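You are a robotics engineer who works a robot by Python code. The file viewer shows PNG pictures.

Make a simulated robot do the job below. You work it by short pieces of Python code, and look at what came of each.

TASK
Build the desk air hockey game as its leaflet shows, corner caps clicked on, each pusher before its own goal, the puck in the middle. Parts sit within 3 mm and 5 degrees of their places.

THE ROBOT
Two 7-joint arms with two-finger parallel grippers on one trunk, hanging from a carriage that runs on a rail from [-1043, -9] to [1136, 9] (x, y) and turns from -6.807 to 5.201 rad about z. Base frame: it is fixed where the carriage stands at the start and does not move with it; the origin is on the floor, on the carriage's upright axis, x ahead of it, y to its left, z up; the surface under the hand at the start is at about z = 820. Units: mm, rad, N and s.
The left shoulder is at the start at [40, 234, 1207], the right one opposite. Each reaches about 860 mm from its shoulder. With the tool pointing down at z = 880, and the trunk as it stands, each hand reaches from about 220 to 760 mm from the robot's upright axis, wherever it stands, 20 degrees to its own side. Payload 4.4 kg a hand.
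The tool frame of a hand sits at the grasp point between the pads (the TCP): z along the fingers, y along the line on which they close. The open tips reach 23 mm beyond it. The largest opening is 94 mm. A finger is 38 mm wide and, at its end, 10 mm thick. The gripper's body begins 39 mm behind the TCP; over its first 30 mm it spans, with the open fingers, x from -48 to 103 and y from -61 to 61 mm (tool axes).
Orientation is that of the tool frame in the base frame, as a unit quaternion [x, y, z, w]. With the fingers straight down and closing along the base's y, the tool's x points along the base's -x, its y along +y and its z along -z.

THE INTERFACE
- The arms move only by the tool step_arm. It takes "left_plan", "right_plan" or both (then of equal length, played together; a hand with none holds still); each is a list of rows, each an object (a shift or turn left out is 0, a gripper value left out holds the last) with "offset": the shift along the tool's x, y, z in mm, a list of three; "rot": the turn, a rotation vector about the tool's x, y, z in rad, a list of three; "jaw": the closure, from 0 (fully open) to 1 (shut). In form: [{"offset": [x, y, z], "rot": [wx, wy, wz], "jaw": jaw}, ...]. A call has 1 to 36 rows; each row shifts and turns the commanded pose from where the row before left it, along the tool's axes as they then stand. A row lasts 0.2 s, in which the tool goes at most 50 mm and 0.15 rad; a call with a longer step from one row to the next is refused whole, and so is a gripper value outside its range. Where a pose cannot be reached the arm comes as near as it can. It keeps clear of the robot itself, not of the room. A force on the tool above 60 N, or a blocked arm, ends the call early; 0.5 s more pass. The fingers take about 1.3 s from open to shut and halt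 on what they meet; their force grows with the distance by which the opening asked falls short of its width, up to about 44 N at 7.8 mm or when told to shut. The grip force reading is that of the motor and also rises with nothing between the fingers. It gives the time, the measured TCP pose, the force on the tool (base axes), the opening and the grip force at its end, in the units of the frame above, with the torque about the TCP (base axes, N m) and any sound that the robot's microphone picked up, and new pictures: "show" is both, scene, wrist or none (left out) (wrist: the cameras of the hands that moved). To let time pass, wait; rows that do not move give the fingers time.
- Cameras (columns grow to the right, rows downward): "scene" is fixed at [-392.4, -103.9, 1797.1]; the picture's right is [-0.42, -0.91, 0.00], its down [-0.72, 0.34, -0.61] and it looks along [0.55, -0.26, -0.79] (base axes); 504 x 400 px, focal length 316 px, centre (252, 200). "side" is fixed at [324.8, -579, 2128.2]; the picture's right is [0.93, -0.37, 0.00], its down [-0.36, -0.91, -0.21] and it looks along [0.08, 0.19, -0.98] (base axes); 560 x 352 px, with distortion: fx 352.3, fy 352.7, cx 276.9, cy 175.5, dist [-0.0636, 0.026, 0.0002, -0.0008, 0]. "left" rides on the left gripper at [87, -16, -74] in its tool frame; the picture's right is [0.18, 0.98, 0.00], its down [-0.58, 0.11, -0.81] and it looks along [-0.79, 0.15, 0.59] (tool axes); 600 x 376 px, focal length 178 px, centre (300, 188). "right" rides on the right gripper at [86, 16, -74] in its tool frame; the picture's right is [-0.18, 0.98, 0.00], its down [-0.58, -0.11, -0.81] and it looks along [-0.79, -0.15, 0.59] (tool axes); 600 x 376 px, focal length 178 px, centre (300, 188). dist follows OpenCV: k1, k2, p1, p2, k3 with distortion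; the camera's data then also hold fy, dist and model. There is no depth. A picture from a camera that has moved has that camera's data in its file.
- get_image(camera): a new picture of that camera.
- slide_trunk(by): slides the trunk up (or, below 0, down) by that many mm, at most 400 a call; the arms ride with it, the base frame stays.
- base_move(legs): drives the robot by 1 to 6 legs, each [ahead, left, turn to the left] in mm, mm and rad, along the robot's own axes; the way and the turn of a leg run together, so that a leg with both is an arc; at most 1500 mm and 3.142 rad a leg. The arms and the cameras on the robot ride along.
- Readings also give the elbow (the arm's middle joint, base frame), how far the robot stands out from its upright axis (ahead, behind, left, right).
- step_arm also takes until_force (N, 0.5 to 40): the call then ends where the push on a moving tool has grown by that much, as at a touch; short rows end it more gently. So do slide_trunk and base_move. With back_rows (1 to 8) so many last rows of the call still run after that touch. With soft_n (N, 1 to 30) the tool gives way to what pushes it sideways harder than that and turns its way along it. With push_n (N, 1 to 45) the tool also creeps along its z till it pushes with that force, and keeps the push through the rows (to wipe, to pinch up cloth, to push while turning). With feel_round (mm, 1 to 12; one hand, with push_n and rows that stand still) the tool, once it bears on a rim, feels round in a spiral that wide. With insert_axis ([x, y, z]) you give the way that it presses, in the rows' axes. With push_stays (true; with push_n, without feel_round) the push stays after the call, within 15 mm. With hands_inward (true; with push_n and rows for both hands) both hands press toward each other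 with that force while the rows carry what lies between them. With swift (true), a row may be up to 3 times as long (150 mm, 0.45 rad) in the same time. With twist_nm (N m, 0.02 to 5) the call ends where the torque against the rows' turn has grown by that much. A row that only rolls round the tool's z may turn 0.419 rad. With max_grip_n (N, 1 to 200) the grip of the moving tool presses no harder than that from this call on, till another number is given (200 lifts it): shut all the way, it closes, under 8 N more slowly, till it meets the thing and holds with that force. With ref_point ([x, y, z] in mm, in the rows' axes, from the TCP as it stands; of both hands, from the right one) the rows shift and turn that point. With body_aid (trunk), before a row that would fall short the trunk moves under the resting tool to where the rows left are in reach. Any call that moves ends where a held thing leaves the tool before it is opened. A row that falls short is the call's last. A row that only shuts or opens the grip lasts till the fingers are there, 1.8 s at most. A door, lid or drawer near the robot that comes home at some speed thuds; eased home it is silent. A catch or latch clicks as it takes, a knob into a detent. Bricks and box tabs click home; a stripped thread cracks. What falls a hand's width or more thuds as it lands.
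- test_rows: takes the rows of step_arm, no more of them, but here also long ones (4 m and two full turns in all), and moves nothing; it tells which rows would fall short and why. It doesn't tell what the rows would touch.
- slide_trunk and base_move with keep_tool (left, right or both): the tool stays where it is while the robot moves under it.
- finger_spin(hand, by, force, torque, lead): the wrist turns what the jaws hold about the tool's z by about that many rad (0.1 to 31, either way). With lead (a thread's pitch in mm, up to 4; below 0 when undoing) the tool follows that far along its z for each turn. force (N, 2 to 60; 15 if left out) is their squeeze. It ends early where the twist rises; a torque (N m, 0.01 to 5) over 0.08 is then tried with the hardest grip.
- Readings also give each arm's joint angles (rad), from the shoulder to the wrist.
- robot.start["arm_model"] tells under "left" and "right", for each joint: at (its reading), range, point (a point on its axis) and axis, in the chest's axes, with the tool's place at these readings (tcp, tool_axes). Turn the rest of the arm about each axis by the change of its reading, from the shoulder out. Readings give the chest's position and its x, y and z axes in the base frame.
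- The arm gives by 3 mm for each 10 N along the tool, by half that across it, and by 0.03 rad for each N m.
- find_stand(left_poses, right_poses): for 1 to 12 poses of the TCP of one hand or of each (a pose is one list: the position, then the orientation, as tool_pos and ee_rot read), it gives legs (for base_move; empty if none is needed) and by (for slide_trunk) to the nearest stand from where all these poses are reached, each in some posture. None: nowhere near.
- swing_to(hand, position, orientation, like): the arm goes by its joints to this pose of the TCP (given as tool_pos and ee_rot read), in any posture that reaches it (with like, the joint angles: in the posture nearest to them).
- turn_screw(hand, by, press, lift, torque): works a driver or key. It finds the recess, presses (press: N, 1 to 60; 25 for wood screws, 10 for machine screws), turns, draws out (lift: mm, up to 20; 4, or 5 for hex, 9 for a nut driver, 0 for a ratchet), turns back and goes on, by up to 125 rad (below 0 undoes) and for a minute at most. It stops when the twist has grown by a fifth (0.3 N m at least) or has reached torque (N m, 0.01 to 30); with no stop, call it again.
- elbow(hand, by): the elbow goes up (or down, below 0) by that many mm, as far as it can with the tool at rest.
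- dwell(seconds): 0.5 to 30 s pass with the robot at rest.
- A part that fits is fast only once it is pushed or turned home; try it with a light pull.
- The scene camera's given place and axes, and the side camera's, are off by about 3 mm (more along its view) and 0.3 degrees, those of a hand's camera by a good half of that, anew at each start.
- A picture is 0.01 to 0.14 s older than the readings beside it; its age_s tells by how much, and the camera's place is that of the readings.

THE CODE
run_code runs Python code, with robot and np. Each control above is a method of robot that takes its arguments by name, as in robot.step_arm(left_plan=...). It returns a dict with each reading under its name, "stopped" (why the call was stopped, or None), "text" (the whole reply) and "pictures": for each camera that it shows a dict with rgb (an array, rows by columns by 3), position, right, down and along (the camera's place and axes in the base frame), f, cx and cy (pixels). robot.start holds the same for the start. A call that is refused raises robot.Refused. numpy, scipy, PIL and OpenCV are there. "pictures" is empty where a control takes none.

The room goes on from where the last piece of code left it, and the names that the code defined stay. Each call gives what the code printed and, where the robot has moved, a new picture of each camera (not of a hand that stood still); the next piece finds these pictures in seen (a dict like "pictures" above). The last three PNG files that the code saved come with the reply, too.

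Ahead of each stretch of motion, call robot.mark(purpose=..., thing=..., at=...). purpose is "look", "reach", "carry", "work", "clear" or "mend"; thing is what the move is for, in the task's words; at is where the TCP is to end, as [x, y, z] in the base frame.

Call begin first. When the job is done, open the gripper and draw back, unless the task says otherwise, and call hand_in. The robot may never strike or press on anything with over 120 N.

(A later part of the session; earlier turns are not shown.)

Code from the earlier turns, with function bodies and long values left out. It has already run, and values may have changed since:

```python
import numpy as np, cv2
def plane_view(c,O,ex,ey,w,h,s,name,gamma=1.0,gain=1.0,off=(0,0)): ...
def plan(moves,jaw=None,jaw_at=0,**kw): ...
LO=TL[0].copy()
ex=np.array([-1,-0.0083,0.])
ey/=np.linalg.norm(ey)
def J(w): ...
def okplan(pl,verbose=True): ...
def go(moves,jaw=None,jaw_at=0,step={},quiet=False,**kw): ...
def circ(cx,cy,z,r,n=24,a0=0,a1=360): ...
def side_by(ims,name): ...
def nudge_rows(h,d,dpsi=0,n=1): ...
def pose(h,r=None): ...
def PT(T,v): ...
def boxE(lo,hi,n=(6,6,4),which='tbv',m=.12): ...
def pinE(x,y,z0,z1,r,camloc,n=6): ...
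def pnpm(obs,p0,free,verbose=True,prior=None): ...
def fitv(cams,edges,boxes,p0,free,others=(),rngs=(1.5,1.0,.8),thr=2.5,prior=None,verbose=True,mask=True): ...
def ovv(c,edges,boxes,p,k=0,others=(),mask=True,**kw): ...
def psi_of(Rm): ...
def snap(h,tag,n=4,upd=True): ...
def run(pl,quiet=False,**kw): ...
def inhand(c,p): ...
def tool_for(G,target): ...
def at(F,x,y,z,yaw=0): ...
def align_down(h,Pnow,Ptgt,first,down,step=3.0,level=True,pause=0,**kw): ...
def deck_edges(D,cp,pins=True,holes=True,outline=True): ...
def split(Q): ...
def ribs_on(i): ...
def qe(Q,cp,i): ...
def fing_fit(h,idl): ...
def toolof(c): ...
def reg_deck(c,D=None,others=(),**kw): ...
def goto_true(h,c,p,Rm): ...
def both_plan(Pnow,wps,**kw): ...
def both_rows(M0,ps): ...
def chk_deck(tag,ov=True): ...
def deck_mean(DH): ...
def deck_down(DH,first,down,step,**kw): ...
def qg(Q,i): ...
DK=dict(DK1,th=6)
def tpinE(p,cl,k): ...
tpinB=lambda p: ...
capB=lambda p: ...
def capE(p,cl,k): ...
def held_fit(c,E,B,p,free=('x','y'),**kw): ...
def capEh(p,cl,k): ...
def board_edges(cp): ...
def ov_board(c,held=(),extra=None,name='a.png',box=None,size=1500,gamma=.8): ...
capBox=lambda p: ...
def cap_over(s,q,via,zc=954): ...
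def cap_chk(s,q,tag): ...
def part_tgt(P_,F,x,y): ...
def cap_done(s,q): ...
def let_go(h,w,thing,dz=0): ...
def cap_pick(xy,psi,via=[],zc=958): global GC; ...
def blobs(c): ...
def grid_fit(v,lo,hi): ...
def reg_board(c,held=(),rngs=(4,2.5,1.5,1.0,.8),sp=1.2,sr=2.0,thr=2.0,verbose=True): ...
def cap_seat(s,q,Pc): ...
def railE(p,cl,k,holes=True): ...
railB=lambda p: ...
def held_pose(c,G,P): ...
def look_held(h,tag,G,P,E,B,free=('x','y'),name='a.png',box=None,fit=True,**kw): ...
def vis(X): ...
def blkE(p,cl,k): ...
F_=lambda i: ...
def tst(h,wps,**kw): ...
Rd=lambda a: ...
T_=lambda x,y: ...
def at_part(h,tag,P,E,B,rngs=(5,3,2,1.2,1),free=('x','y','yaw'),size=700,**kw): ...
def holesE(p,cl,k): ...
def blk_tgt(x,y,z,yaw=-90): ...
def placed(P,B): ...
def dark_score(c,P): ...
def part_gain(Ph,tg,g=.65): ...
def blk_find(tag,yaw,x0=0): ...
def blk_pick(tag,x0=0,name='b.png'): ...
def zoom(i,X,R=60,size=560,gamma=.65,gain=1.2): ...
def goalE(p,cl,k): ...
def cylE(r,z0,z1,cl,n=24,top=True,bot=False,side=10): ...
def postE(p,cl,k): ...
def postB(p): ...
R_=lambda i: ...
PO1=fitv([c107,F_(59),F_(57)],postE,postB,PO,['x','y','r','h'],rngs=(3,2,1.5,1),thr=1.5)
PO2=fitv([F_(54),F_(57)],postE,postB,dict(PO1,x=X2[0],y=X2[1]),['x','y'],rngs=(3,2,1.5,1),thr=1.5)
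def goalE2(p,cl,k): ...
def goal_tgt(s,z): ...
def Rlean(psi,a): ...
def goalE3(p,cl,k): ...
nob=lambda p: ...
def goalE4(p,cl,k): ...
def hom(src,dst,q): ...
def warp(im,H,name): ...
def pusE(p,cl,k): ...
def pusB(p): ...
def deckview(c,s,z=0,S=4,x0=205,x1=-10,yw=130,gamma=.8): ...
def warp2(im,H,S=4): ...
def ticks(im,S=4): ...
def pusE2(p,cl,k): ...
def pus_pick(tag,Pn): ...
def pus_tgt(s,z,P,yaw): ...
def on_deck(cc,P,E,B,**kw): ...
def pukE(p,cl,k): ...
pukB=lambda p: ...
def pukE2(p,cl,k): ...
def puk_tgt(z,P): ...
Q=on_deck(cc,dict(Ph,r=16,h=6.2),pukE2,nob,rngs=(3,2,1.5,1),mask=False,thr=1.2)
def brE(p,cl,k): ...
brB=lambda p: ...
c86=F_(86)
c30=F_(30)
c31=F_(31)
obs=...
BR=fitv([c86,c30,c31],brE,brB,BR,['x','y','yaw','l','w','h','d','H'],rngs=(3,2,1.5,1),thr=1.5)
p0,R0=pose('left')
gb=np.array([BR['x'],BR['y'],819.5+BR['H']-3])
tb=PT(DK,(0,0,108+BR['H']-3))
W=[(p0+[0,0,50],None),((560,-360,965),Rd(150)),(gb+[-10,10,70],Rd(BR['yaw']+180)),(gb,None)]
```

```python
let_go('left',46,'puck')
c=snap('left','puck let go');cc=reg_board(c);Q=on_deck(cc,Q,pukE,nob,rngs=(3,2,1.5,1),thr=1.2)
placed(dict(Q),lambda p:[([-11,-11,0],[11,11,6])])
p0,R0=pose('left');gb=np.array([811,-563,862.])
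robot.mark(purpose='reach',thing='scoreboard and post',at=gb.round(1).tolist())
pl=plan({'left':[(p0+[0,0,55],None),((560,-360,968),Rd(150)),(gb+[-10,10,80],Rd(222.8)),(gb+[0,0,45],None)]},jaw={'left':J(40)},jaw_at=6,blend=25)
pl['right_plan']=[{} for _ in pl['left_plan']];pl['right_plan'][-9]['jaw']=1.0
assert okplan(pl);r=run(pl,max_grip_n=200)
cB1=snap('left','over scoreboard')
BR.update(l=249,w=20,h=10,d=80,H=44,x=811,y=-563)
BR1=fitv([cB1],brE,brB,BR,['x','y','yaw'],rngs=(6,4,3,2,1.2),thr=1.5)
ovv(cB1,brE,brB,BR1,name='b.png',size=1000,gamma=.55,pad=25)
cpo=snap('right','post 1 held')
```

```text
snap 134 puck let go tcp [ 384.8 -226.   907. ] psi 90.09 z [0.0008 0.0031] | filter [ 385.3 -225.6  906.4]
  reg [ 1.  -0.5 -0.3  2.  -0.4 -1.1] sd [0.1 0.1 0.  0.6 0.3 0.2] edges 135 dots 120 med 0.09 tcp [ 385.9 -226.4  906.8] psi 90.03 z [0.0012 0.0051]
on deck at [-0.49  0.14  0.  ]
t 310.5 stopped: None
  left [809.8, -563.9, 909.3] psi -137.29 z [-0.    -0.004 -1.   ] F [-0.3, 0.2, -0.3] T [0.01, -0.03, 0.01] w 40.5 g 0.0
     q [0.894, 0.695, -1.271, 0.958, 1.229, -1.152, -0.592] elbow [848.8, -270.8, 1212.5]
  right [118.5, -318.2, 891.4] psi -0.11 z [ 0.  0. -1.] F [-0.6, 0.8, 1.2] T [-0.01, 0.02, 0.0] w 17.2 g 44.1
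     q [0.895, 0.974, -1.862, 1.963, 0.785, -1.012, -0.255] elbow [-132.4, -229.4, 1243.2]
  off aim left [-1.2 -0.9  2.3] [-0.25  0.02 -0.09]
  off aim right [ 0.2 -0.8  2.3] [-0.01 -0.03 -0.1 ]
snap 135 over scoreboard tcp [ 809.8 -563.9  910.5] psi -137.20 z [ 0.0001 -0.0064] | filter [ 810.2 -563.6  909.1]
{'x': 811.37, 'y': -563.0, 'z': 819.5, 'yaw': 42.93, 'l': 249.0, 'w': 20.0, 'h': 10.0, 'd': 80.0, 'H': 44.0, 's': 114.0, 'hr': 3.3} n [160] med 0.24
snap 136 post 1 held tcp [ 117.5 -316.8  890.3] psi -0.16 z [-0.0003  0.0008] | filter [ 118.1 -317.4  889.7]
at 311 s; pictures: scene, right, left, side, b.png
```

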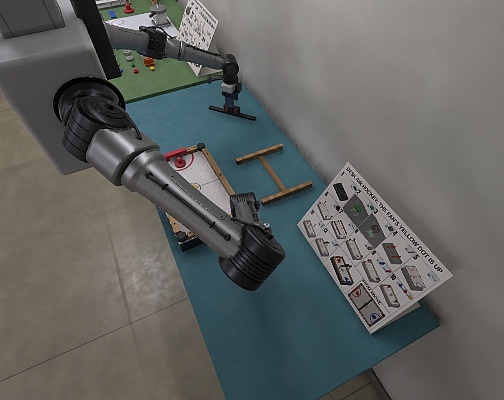

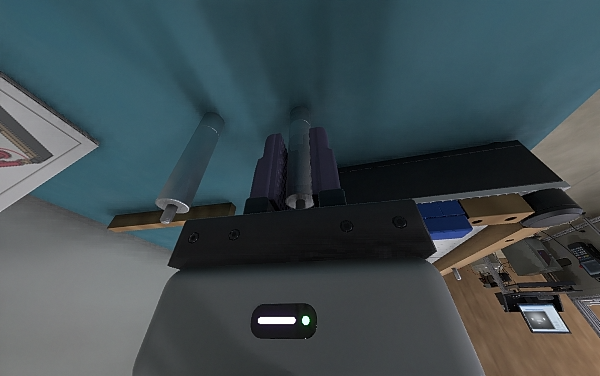

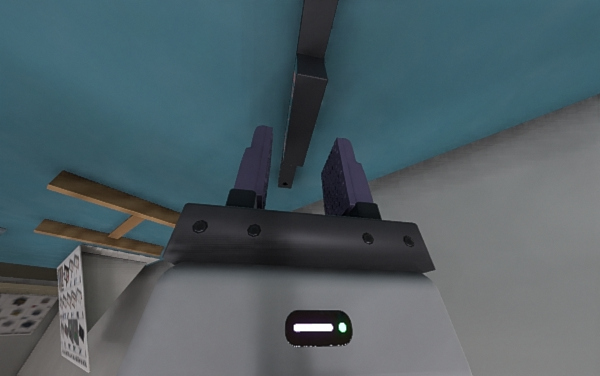

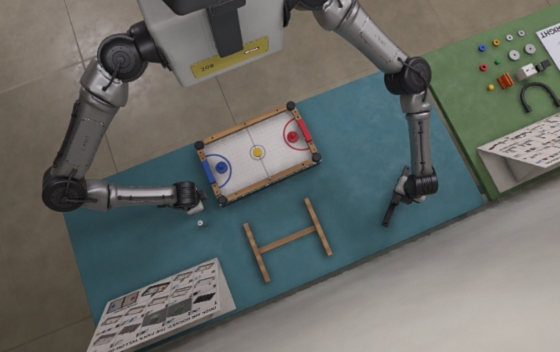

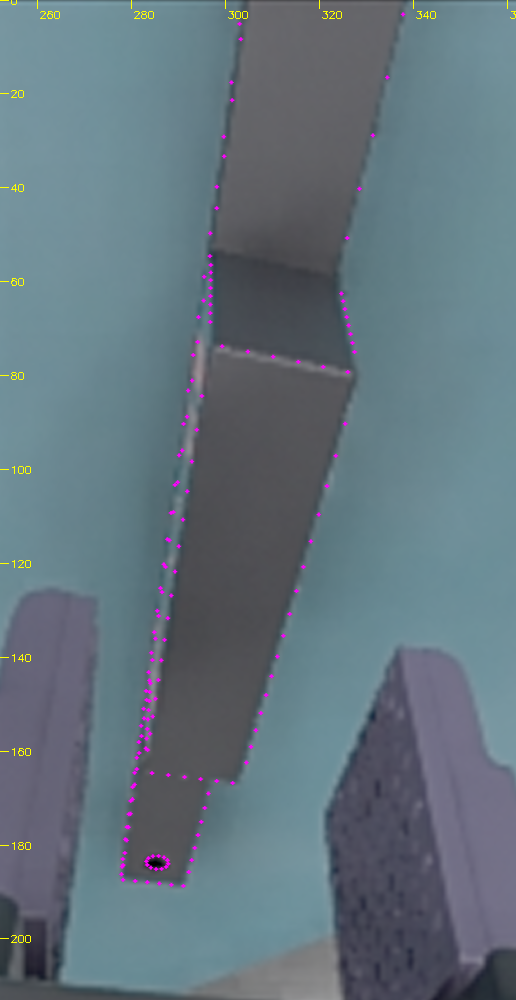

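```python
def postE2(p,cl,k):
    a=np.degrees(np.arctan2(cl[1],cl[0]));r,h=p['r'],p['h']
    return np.vstack([circ(0,0,0,r,12,a-55,a+65),pinE(0,0,0,26,r,cl,10),circ(0,0,h,r,12,a-50,a+60),pinE(0,0,h+1,h+6,2.95,cl,4)])
def post_in_hand(c,Pn,name='b.png'):
    G=inhand(c,Pn);G[1,3]=.1;P=held_pose(c,G,Pn)
    P=fitv([c],postE2,nob,P,['x','y'],rngs=(3,2,1.2,1),thr=1.0,mask=False)
    P2=fitv([c],postE2,nob,dict(P),['x','y','z','rx'],rngs=(1.5,1),thr=1.0,mask=False)
    print('in hand',inhand(c,P)[:3,3].round(2),'free',inhand(c,P2)[:3,3].round(2))
    ovv(c,postE2,nob,P,name=name,size=800,mask=False,gamma=.55,pad=15);return P,inhand(c,P)
Pn,GS=post_in_hand(cpo,dict(PO1,x=118.39,y=-317.67))
def post_tgt(s,z,P,yaw=-2.35): return dict(P,**at(DK,0,114*s,z,yaw),rx=0,ry=0)
p1,R1=tool_for(GS,post_tgt(-1,43,Pn));p0,R0=pose('right');print(p1,psi_of(R1))
robot.mark(purpose='carry',thing='post',at=(p1-[0,0,25]).round(1).tolist())
r=go({'right':[(p0+[0,0,105],None),(p1+[-40,2,12],R1),(p1,R1)]},blend=25)
cc,Ph=look_held('right','post 1 over pin',GS,Pn,postE2,postB,box=(200,30,400,220),mask=False,thr=1.2)
```

```text
{'x': 118.45, 'y': -317.06, 'z': 819.3, 'yaw': 0.0, 'r': 8.98, 'h': 89.7, 'ph': 10.0, 'rx': 0.0, 'ry': 0.0} n [49] med 0.29
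{'x': 118.14, 'y': -317.14, 'z': 819.6, 'yaw': 0.0, 'r': 8.98, 'h': 89.7, 'ph': 10.0, 'rx': -0.13, 'ry': 0.0} n [49] med 0.25
in hand [-1.01 -0.28 70.97] free [-0.7  -0.36 70.68]
[ 389.90301823 -341.08815632  995.368071  ] -0.16289370839724496
t 313.2 stopped: None
  right [392.4, -344.7, 996.1] psi -0.11 z [ 0.  0. -1.] F [0.0, 0.5, -0.8] T [0.01, 0.04, 0.0] w 17.2 g 44.0
     q [1.033, 0.339, -1.712, 1.932, 0.981, -1.471, 0.119] elbow [68.1, -354.5, 1209.3]
  off aim right [ 2.5 -3.6  0.7] [-0.05 -0.02  0.05]
snap 137 post 1 over pin tcp [ 392.3 -343.7  996.3] psi -0.26 z [0.0005 0.0002] | filter [ 390.9 -342.4  995.7]
  reg [-0.5 -0.9 -0.1  0.4 -0.1  0.8] sd [0.2 0.2 0.2 1.1 1.  0.4] edges 92 dots 104 med 0.07 tcp [ 391.8 -344.5  996.2] psi -0.22 z [0.0006 0.0006]
{'x': 392.67, 'y': -344.58, 'z': 925.22, 'yaw': -0.05, 'r': 8.98, 'h': 89.7, 'ph': 10.0, 'rx': -0.01, 'ry': -0.05} n [48] med 0.14
part in deck frame [   1.65 -117.34   43.83] yaw -2.40 rx -0.01 ry -0.05 in hand [-0.81 -0.11 70.97]
at 313 s; pictures: scene, right, side, b.png, a.png
```

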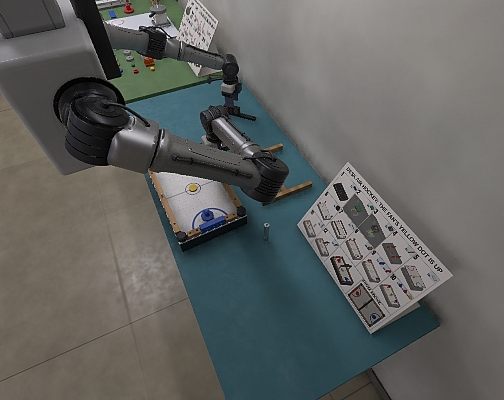

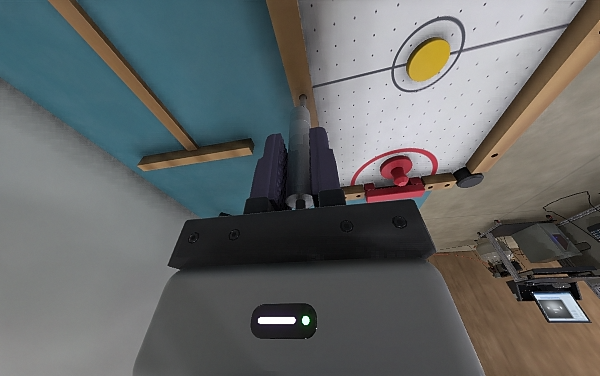

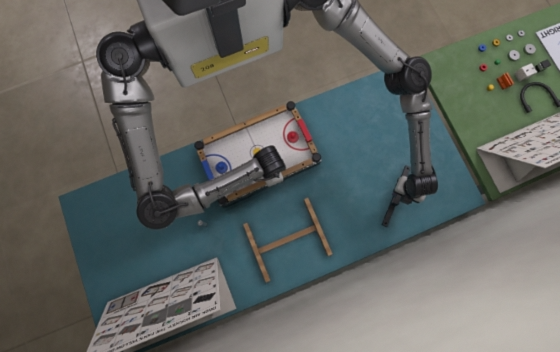

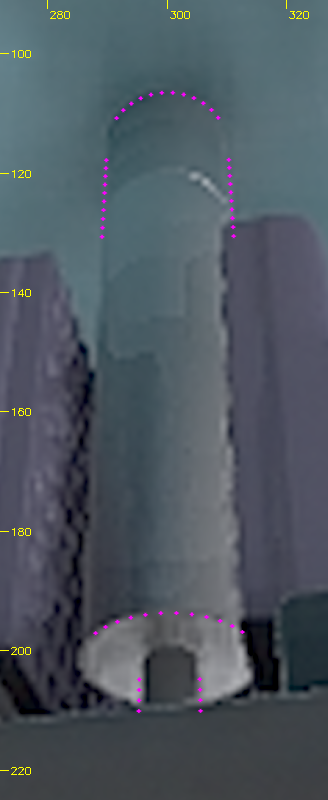

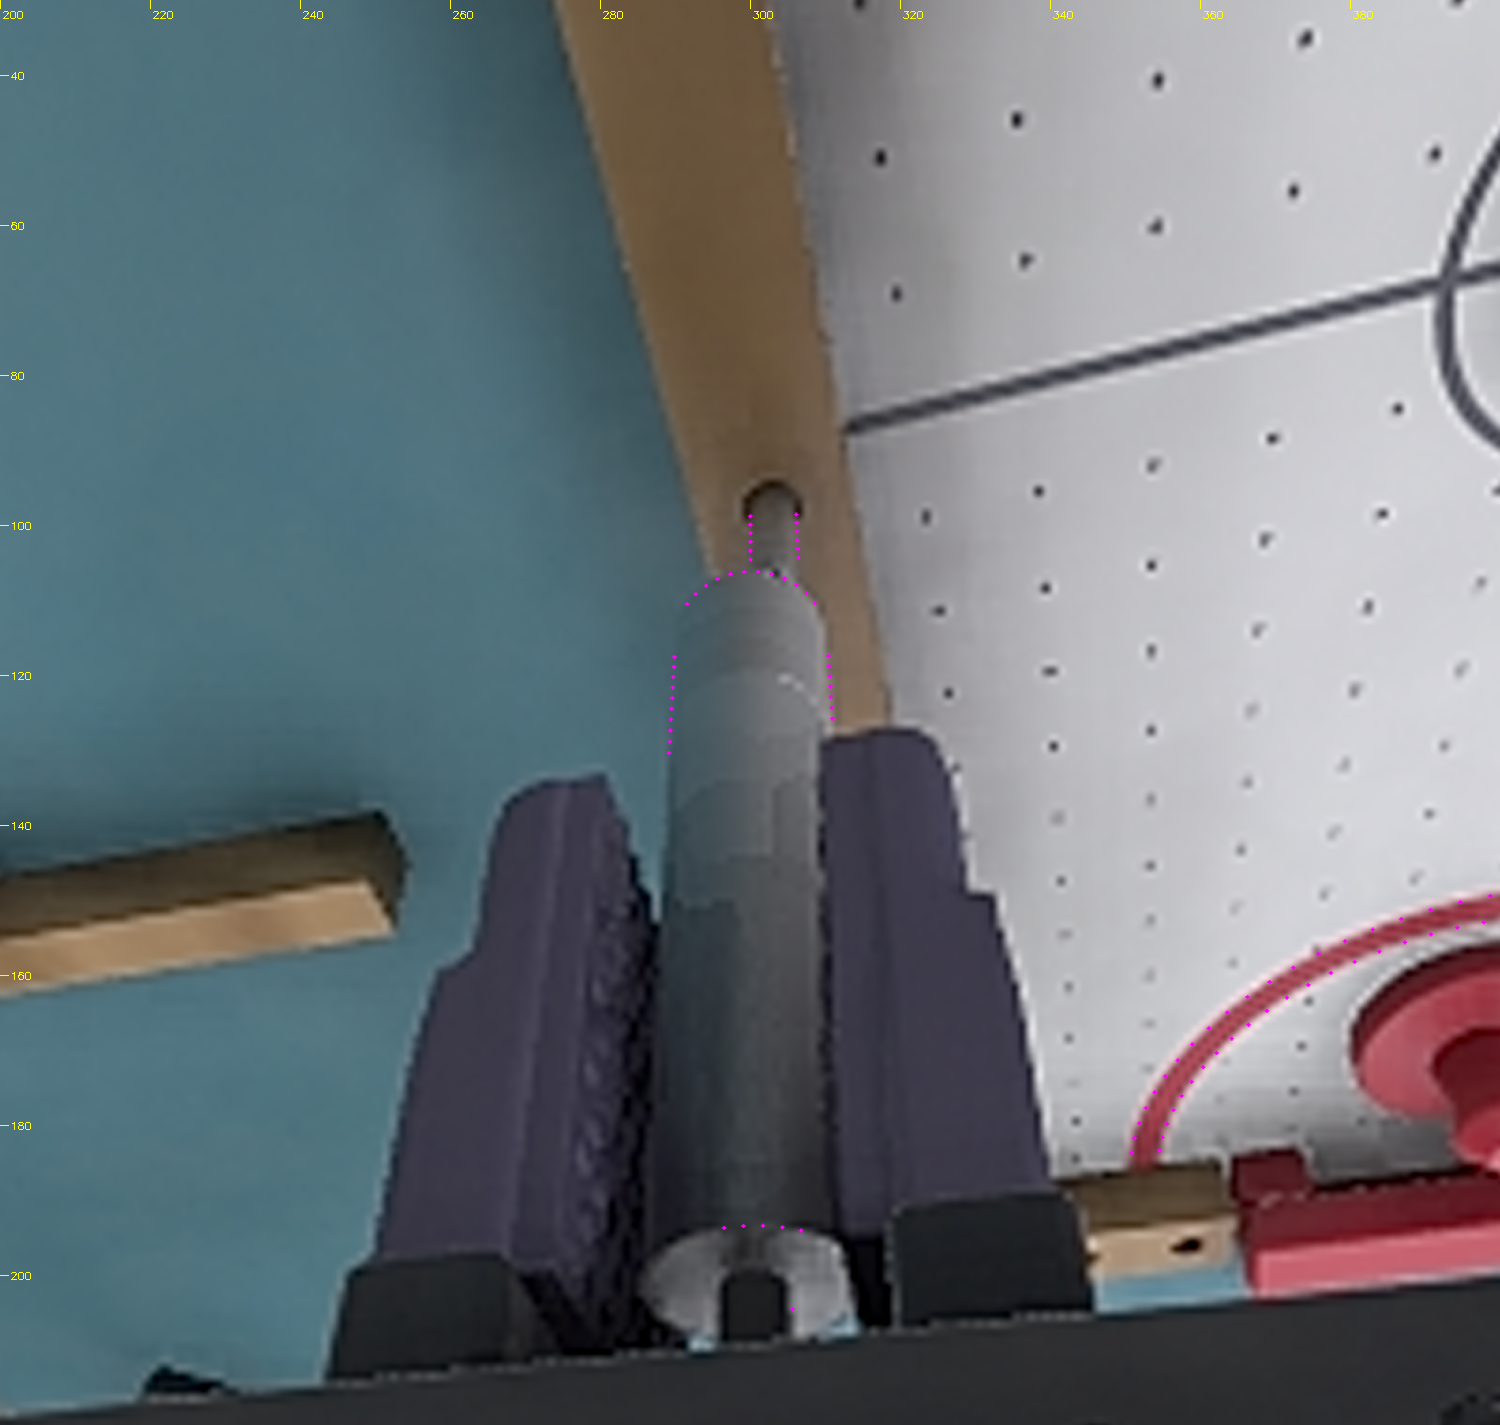

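```python
GS=inhand(cc,Ph)
r=align_down('right',Ph,part_gain(Ph,post_tgt(-1,0,Pn),.7),2,28,step=3.5,level=False,until_force=3)
cc,Ph=look_held('right','post 1 down',GS,Pn,postE2,postB,box=(200,30,400,220),fit=False)
```

```text
shift [-1.25  2.29 -2.  ] turn [-0.  0.  0.]
t 315.5 stopped: stopped in row 9 (right hand): the force on the tool changed by as much as was asked; the commanded pose now lies on the row's line, as far along as the tool got
  right [390.0, -339.0, 972.8] psi -0.23 z [ 0.004 -0.01  -1.   ] F [0.9, -2.5, -0.3] T [-0.16, -0.04, -0.03] w 17.2 g 43.7
     q [0.997, 0.342, -1.737, 1.906, 0.925, -1.433, 0.113] elbow [67.5, -344.9, 1194.5]
snap 138 post 1 down tcp [ 389.7 -339.7  972.7] psi -0.31 z [ 0.0056 -0.0104] | filter [ 389.8 -339.4  972.7]
  reg [-0.5 -0.6 -0.1  1.3 -0.5  1.3] sd [0.2 0.2 0.2 1.  0.9 0.4] edges 76 dots 104 med 0.08 tcp [ 389.2 -340.   972.6] psi -0.23 z [ 0.0061 -0.0091]
part in deck frame [  -0.42 -113.46   20.26] yaw -2.42 rx -0.57 ry -0.37 in hand [-0.81 -0.11 70.97]
at 315 s; pictures: scene, right, side, a.png
```

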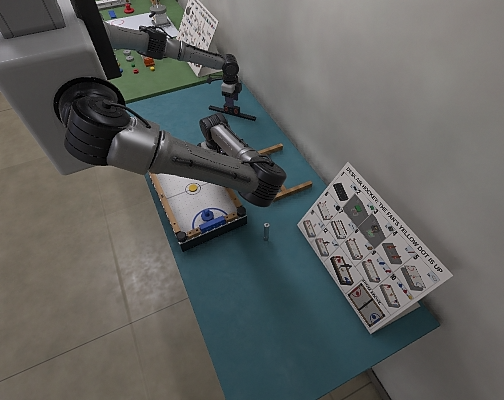

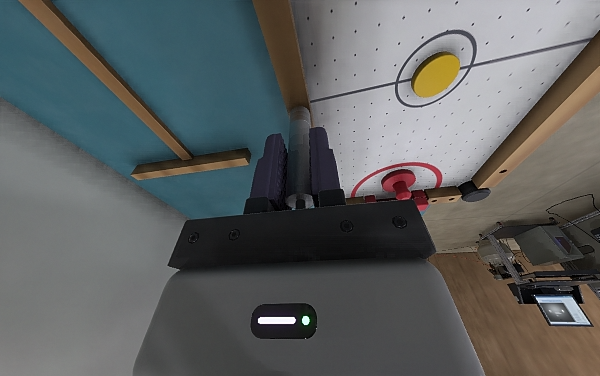

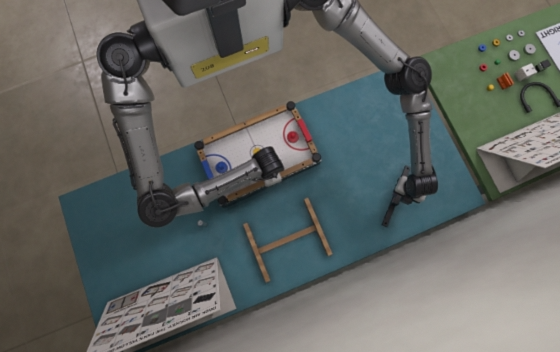

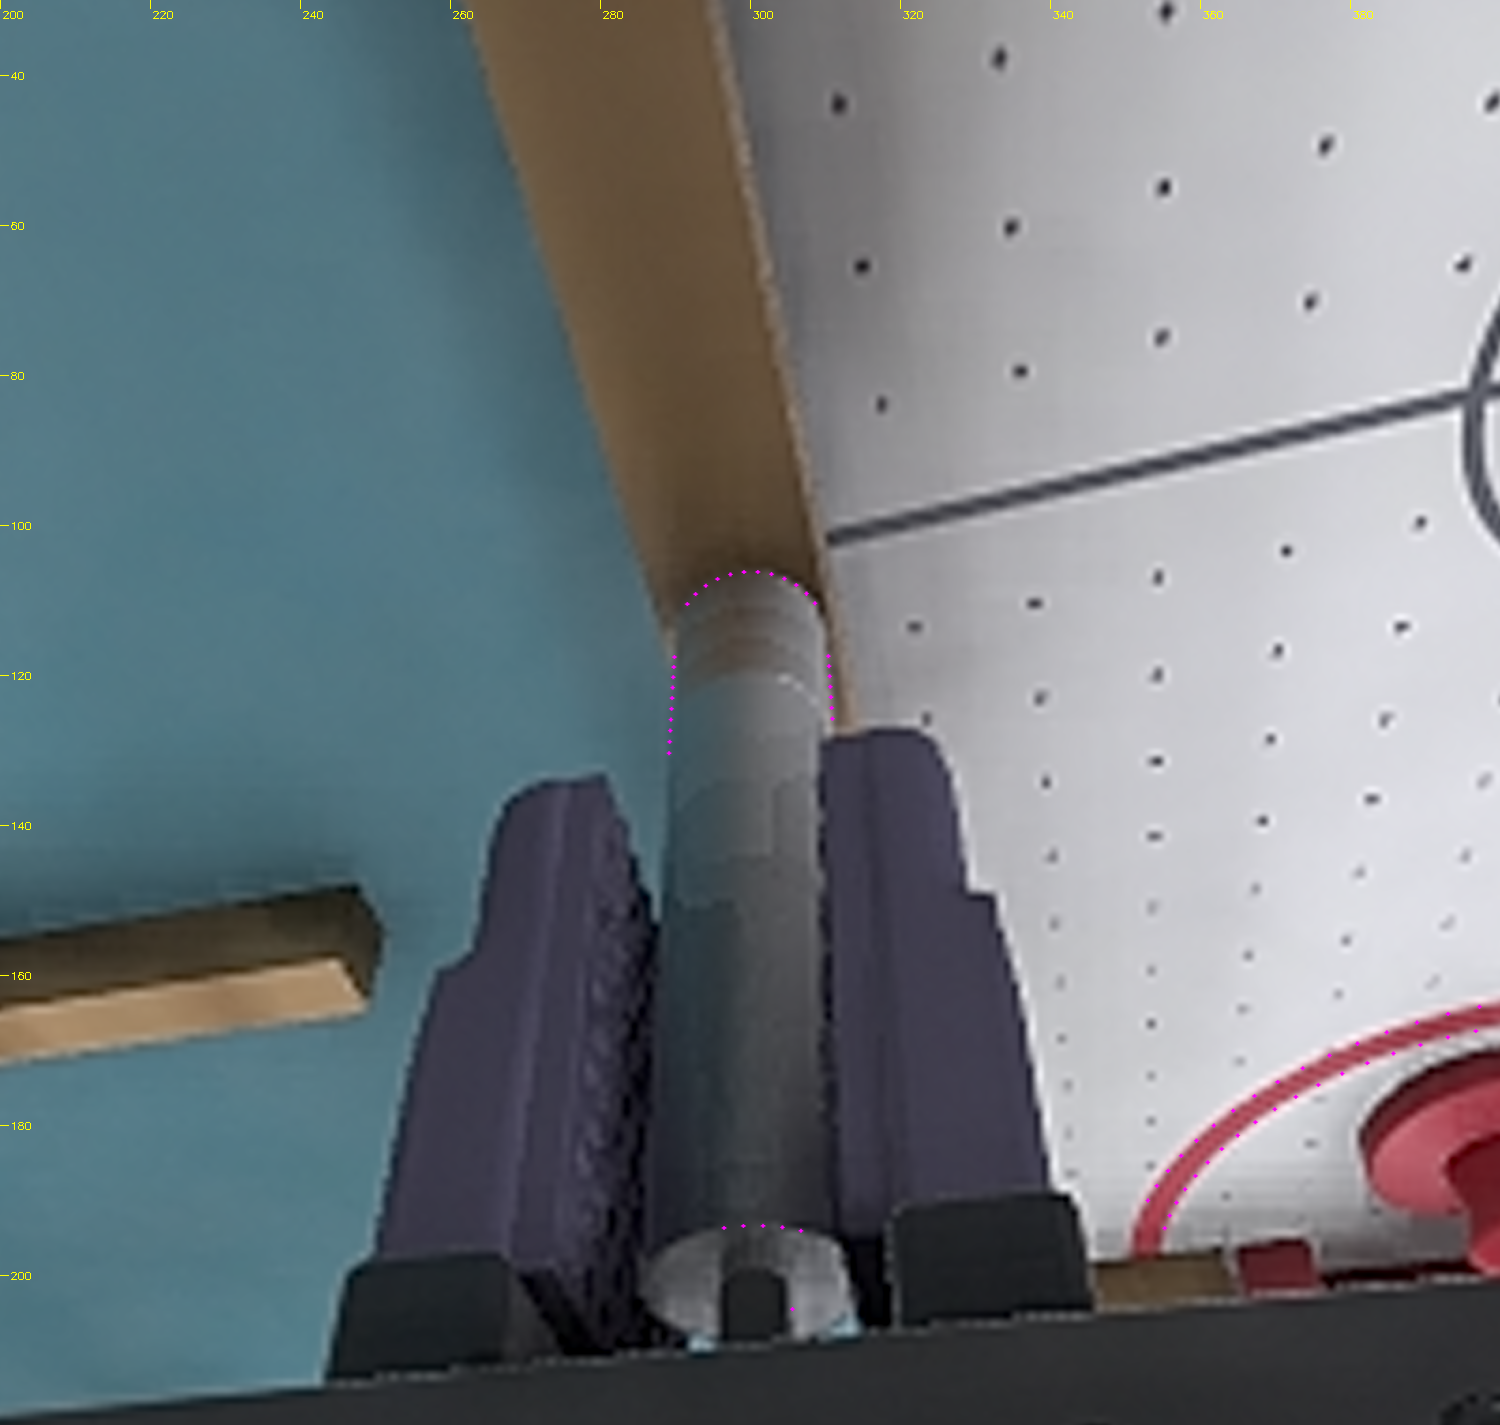

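```python
r=run({'right_plan':nudge_rows('right',[.5,-1.3,-.5])+nudge_rows('right',[0,0,-5],0,2)},until_force=6)
cc,Ph=look_held('right','post 1 seated',GS,Pn,postE2,postB,box=(200,30,400,220),fit=False)
```

```text
t 316.8 stopped: stopped in row 3 (right hand): the force on the tool changed by as much as was asked; the commanded pose now lies on the row's line, as far along as the tool got
  right [390.5, -339.9, 970.6] psi -0.23 z [ 0.002  0.002 -1.   ] F [0.7, -0.2, 0.4] T [-0.01, 0.03, 0.02] w 17.2 g 44.0
     q [0.995, 0.339, -1.735, 1.894, 0.939, -1.433, 0.103] elbow [68.9, -344.5, 1195.6]
snap 139 post 1 seated tcp [ 390.  -341.   970.3] psi -0.28 z [0.002  0.0011] | filter [ 390.2 -340.6  970.4]
  reg [-0.5  0.1  0.6  1.3  0.   0.9] sd [0.1 0.2 0.2 0.9 0.9 0.4] edges 76 dots 108 med 0.07 tcp [ 389.5 -340.8  970.8] psi -0.23 z [0.0019 0.0025]
part in deck frame [  -0.39 -113.36   18.48] yaw -2.42 rx 0.10 ry -0.13 in hand [-0.81 -0.11 70.97]
at 317 s; pictures: scene, side, a.png
```

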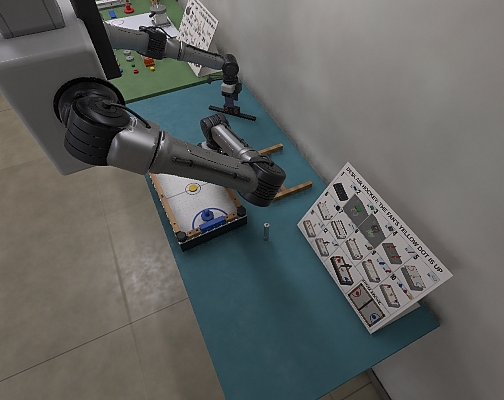

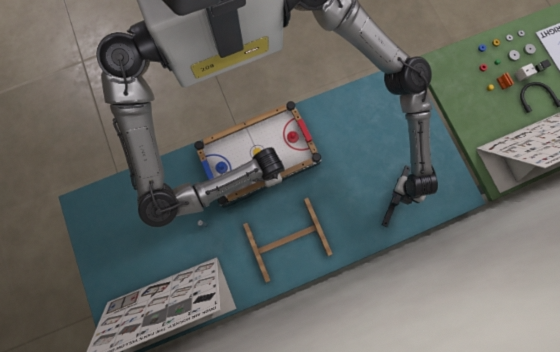

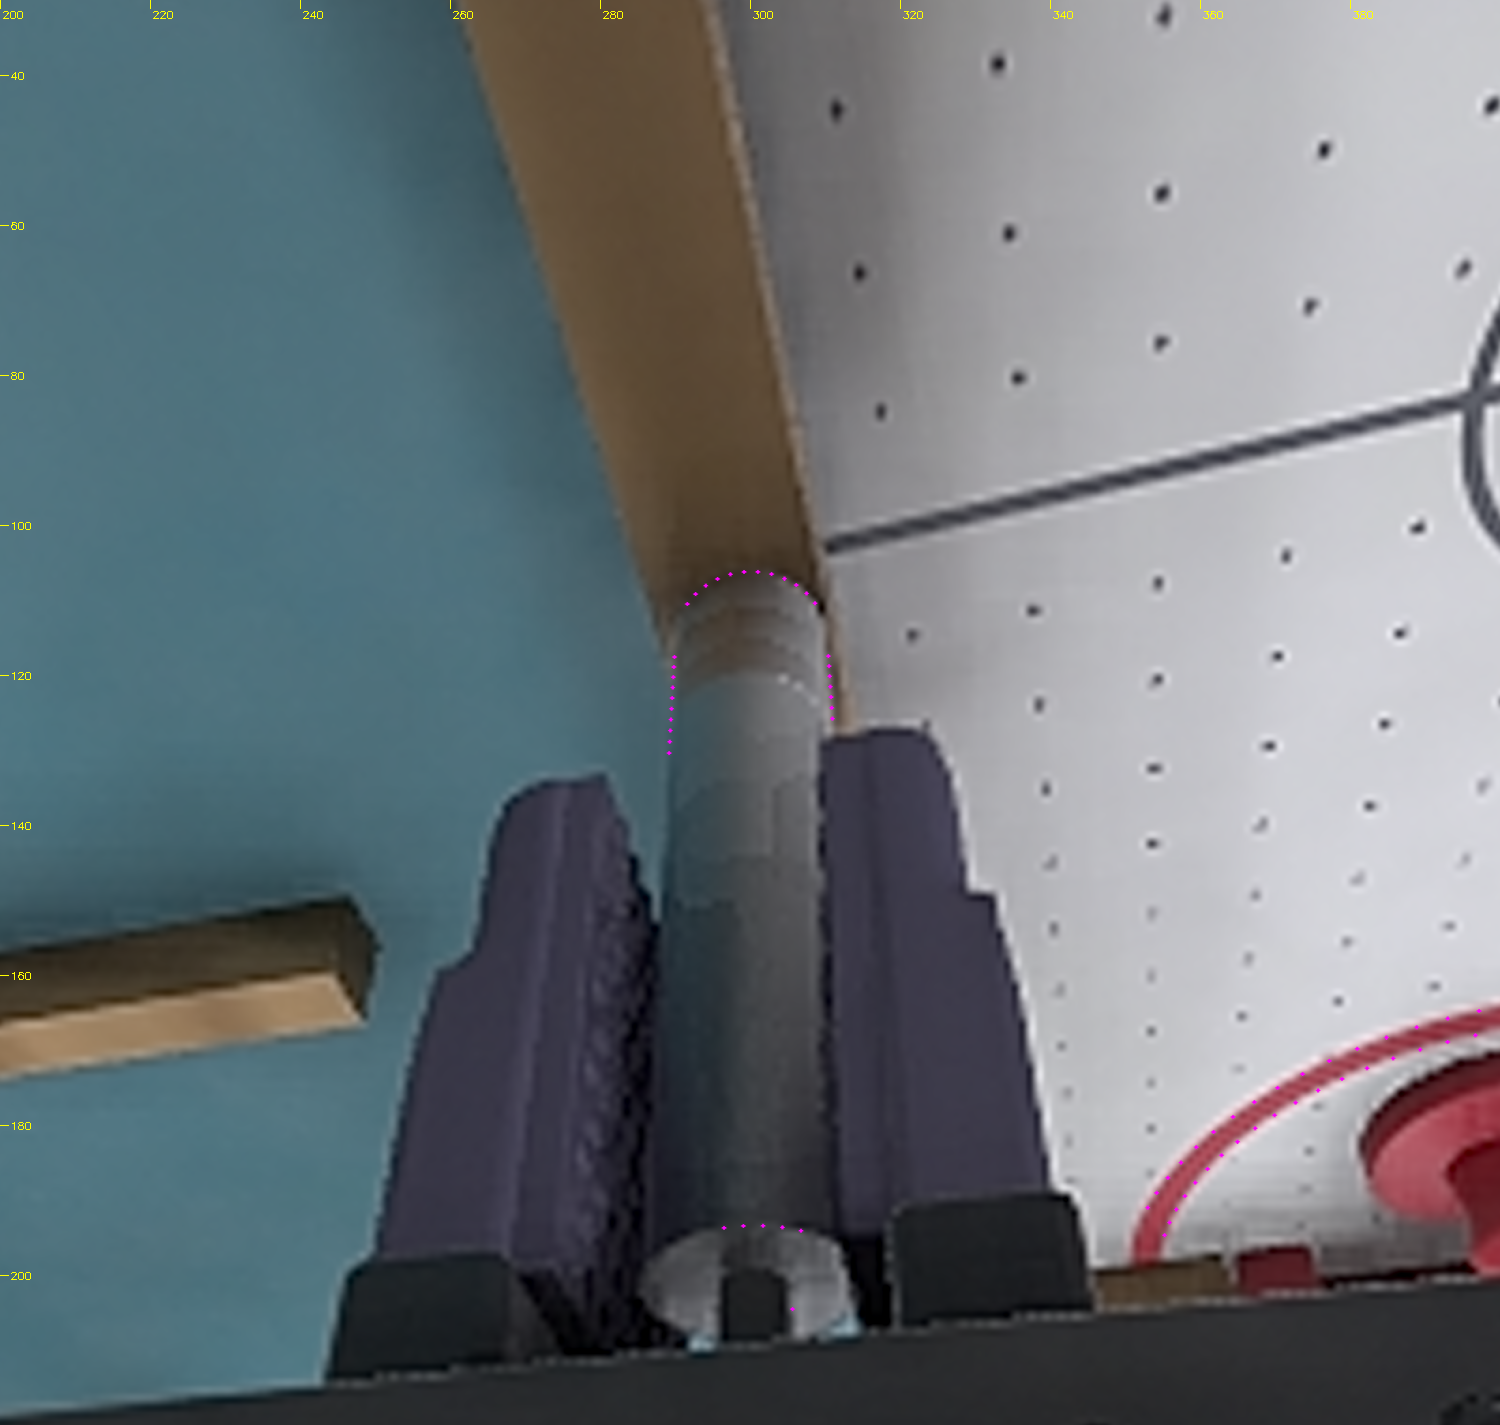

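```python
placed(post_tgt(-1,18,PO1),postB)
PO2=fitv([cpo],postE,postB,PO2,['x','y'],rngs=(4,3,2,1.2),thr=1.2)
p0,R0=pose('right');gp=np.array([PO2['x'],PO2['y'],887.5]);tp2=PT(DK,(0,114,43+70))
W=[(p0+[-35,0,22],None),(gp+[40,10,100],Rd(0)),(gp+[0,0,65],None),(gp,None)]
tst('right',W,blend=20)
tst('right',W+[(gp+[0,0,115],None),((290,-200,1010),None),(tp2+[-20,-10,8],None),(tp2,None),(tp2-[0,0,26],None),(tp2+[-60,0,0],None)],blend=20)
```

```text
{'x': 108.48, 'y': -394.29, 'z': 819.3, 'yaw': 0.0, 'r': 8.98, 'h': 89.7, 'ph': 10.0} n [61] med 0.18
11 every row is in reach
23 every row is in reach
at 317 s; pictures: scene, side
```

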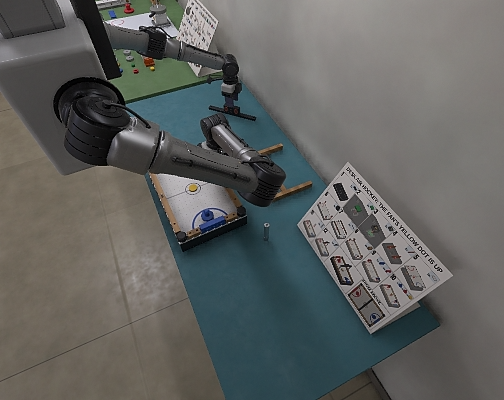

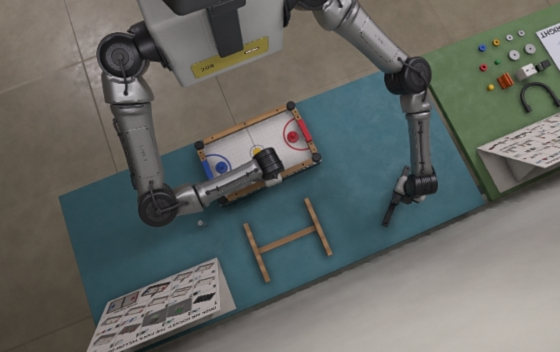

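```python
let_go('right',42,'post')
p0,R0=pose('right')
robot.mark(purpose='reach',thing='second post',at=gp.round(1).tolist())
r=go({'right':[(p0+[-55,-2,22],None),(gp+[30,6,95],Rd(0)),(gp+[0,0,68],None),(gp,None)]},blend=20)
c,Pn,G=at_part('right','at post 2',PO2,postE,postB,rngs=(6,4,3,2,1.2),free=('x','y'),thr=1.2)
```

```text
t 320.1 stopped: None
  right [108.5, -391.8, 885.9] psi -0.23 z [ 0.002  0.002 -1.   ] F [-0.8, 0.0, -0.6] T [-0.02, 0.02, -0.02] w 41.9 g 0.0
     q [0.953, 0.908, -1.801, 1.759, 0.976, -0.984, -0.459] elbow [-112.5, -252.6, 1243.5]
  off aim right [ 0.   2.5 -1.6] [ 0.11 -0.11 -0.23]
snap 140 at post 2 tcp [ 109.2 -392.7  886.5] psi -0.28 z [0.0033 0.0012] | filter [ 108.7 -393.2  886.8]
{'x': 110.3, 'y': -395.89, 'z': 819.3, 'yaw': 0.0, 'r': 8.98, 'h': 89.7, 'ph': 10.0} n [50] med 0.15
  in hand [-0.9  -3.27 67.18] rx 179.93 ry -0.19 yaw 179.72
at 320 s; pictures: scene, right, side, a.png
```

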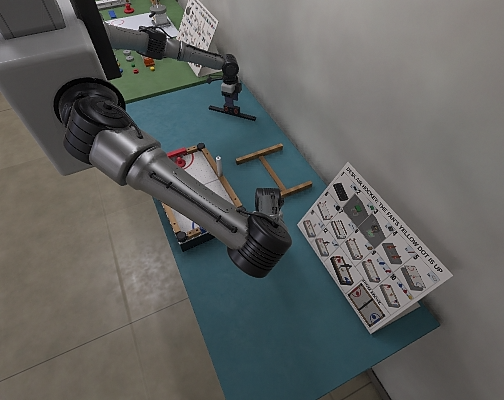

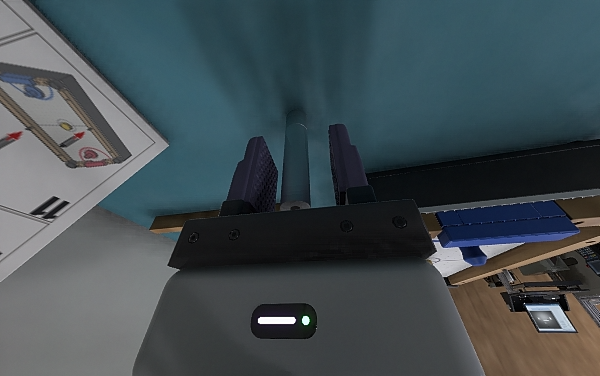

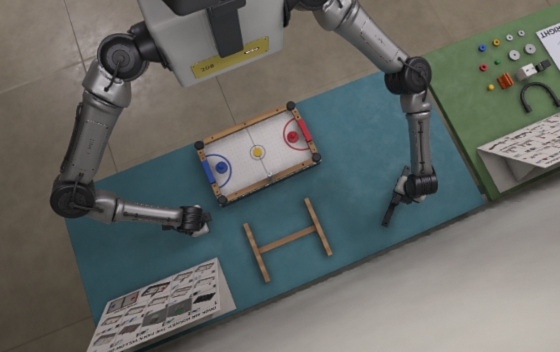

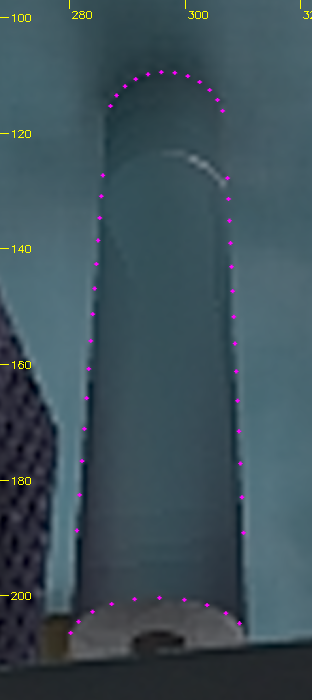

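```python
rs=nudge_rows('right',[0.3,-2.6,1.5])+[{'jaw':1.0}]
r=run({'right_plan':rs});assert 15.5<r['right_grip_width']<19
c=snap('right','post 2 held')
Pn,GS=post_in_hand(c,Pn)
p1,R1=tool_for(GS,post_tgt(1,43,Pn));p0,R0=pose('right');print(p1,psi_of(R1))
robot.mark(purpose='carry',thing='second post',at=(p1-[0,0,25]).round(1).tolist())
r=go({'right':[(p0+[0,0,105],None),((250,-240,1012),None),(p1+[-25,-20,12],R1),(p1,R1)]},blend=25)
cc,Ph=look_held('right','post 2 over pin',GS,Pn,postE2,postB,box=(200,30,400,220),mask=False,thr=1.2)
```

```text
t 321.2 stopped: None
  right [109.4, -395.3, 889.0] psi -0.23 z [ 0.002  0.002 -1.   ] F [0.4, 0.3, 0.1] T [-0.01, 0.0, -0.01] w 16.9 g 43.5
     q [0.958, 0.906, -1.798, 1.756, 0.986, -0.988, -0.468] elbow [-112.5, -253.9, 1244.2]
  off aim right [0.4 0.5 0.7] [ 0.1  -0.08 -0.18]
snap 141 post 2 held tcp [ 109.4 -395.8  889.1] psi -0.34 z [0.003  0.0031] | filter [ 109.1 -395.7  888.5]
{'x': 111.24, 'y': -396.31, 'z': 819.3, 'yaw': -0.0, 'r': 8.98, 'h': 89.7, 'ph': 10.0, 'rx': -0.0, 'ry': 0.0} n [45] med 0.28
{'x': 111.65, 'y': -396.07, 'z': 819.01, 'yaw': -0.0, 'r': 8.98, 'h': 89.7, 'ph': 10.0, 'rx': 0.24, 'ry': 0.0} n [45] med 0.21
in hand [-1.68 -0.67 69.82] free [-2.09 -0.43 70.12]
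[ 379.65820361 -113.03452568  994.21299103] -0.34566445694322406
t 324.4 stopped: None
  right [380.9, -111.7, 995.0] psi -0.34 z [ 0.002  0.002 -1.   ] F [-0.1, 0.3, -0.8] T [0.04, 0.0, -0.02] w 16.9 g 43.9
     q [0.682, 0.253, -1.901, 2.337, 0.583, -1.812, 0.567] elbow [98.8, -270.2, 1103.5]
  off aim right [1.2 1.3 0.8] [-0.06  0.06  0.  ]
snap 142 post 2 over pin tcp [ 379.  -110.6  995.7] psi -0.17 z [0.0014 0.0023] | filter [ 379.7 -112.1  994.8]
  reg [-0.  -1.4 -0.5 -1.3 -0.7 -2.9] sd [0.2 0.2 0.2 1.1 0.8 0.4] edges 65 dots 114 med 0.09 tcp [ 378.9 -112.4  995.3] psi -0.34 z [0.0021 0.001 ]
{'x': 380.33, 'y': -112.44, 'z': 925.49, 'yaw': 0.01, 'r': 8.98, 'h': 89.7, 'ph': 10.0, 'rx': -0.12, 'ry': 0.05} n [44] med 0.21
part in deck frame [ -1.16 115.11  44.1 ] yaw -2.34 rx -0.12 ry 0.05 in hand [-1.25 -0.07 69.82]
at 324 s; pictures: scene, right, side, b.png, a.png
```

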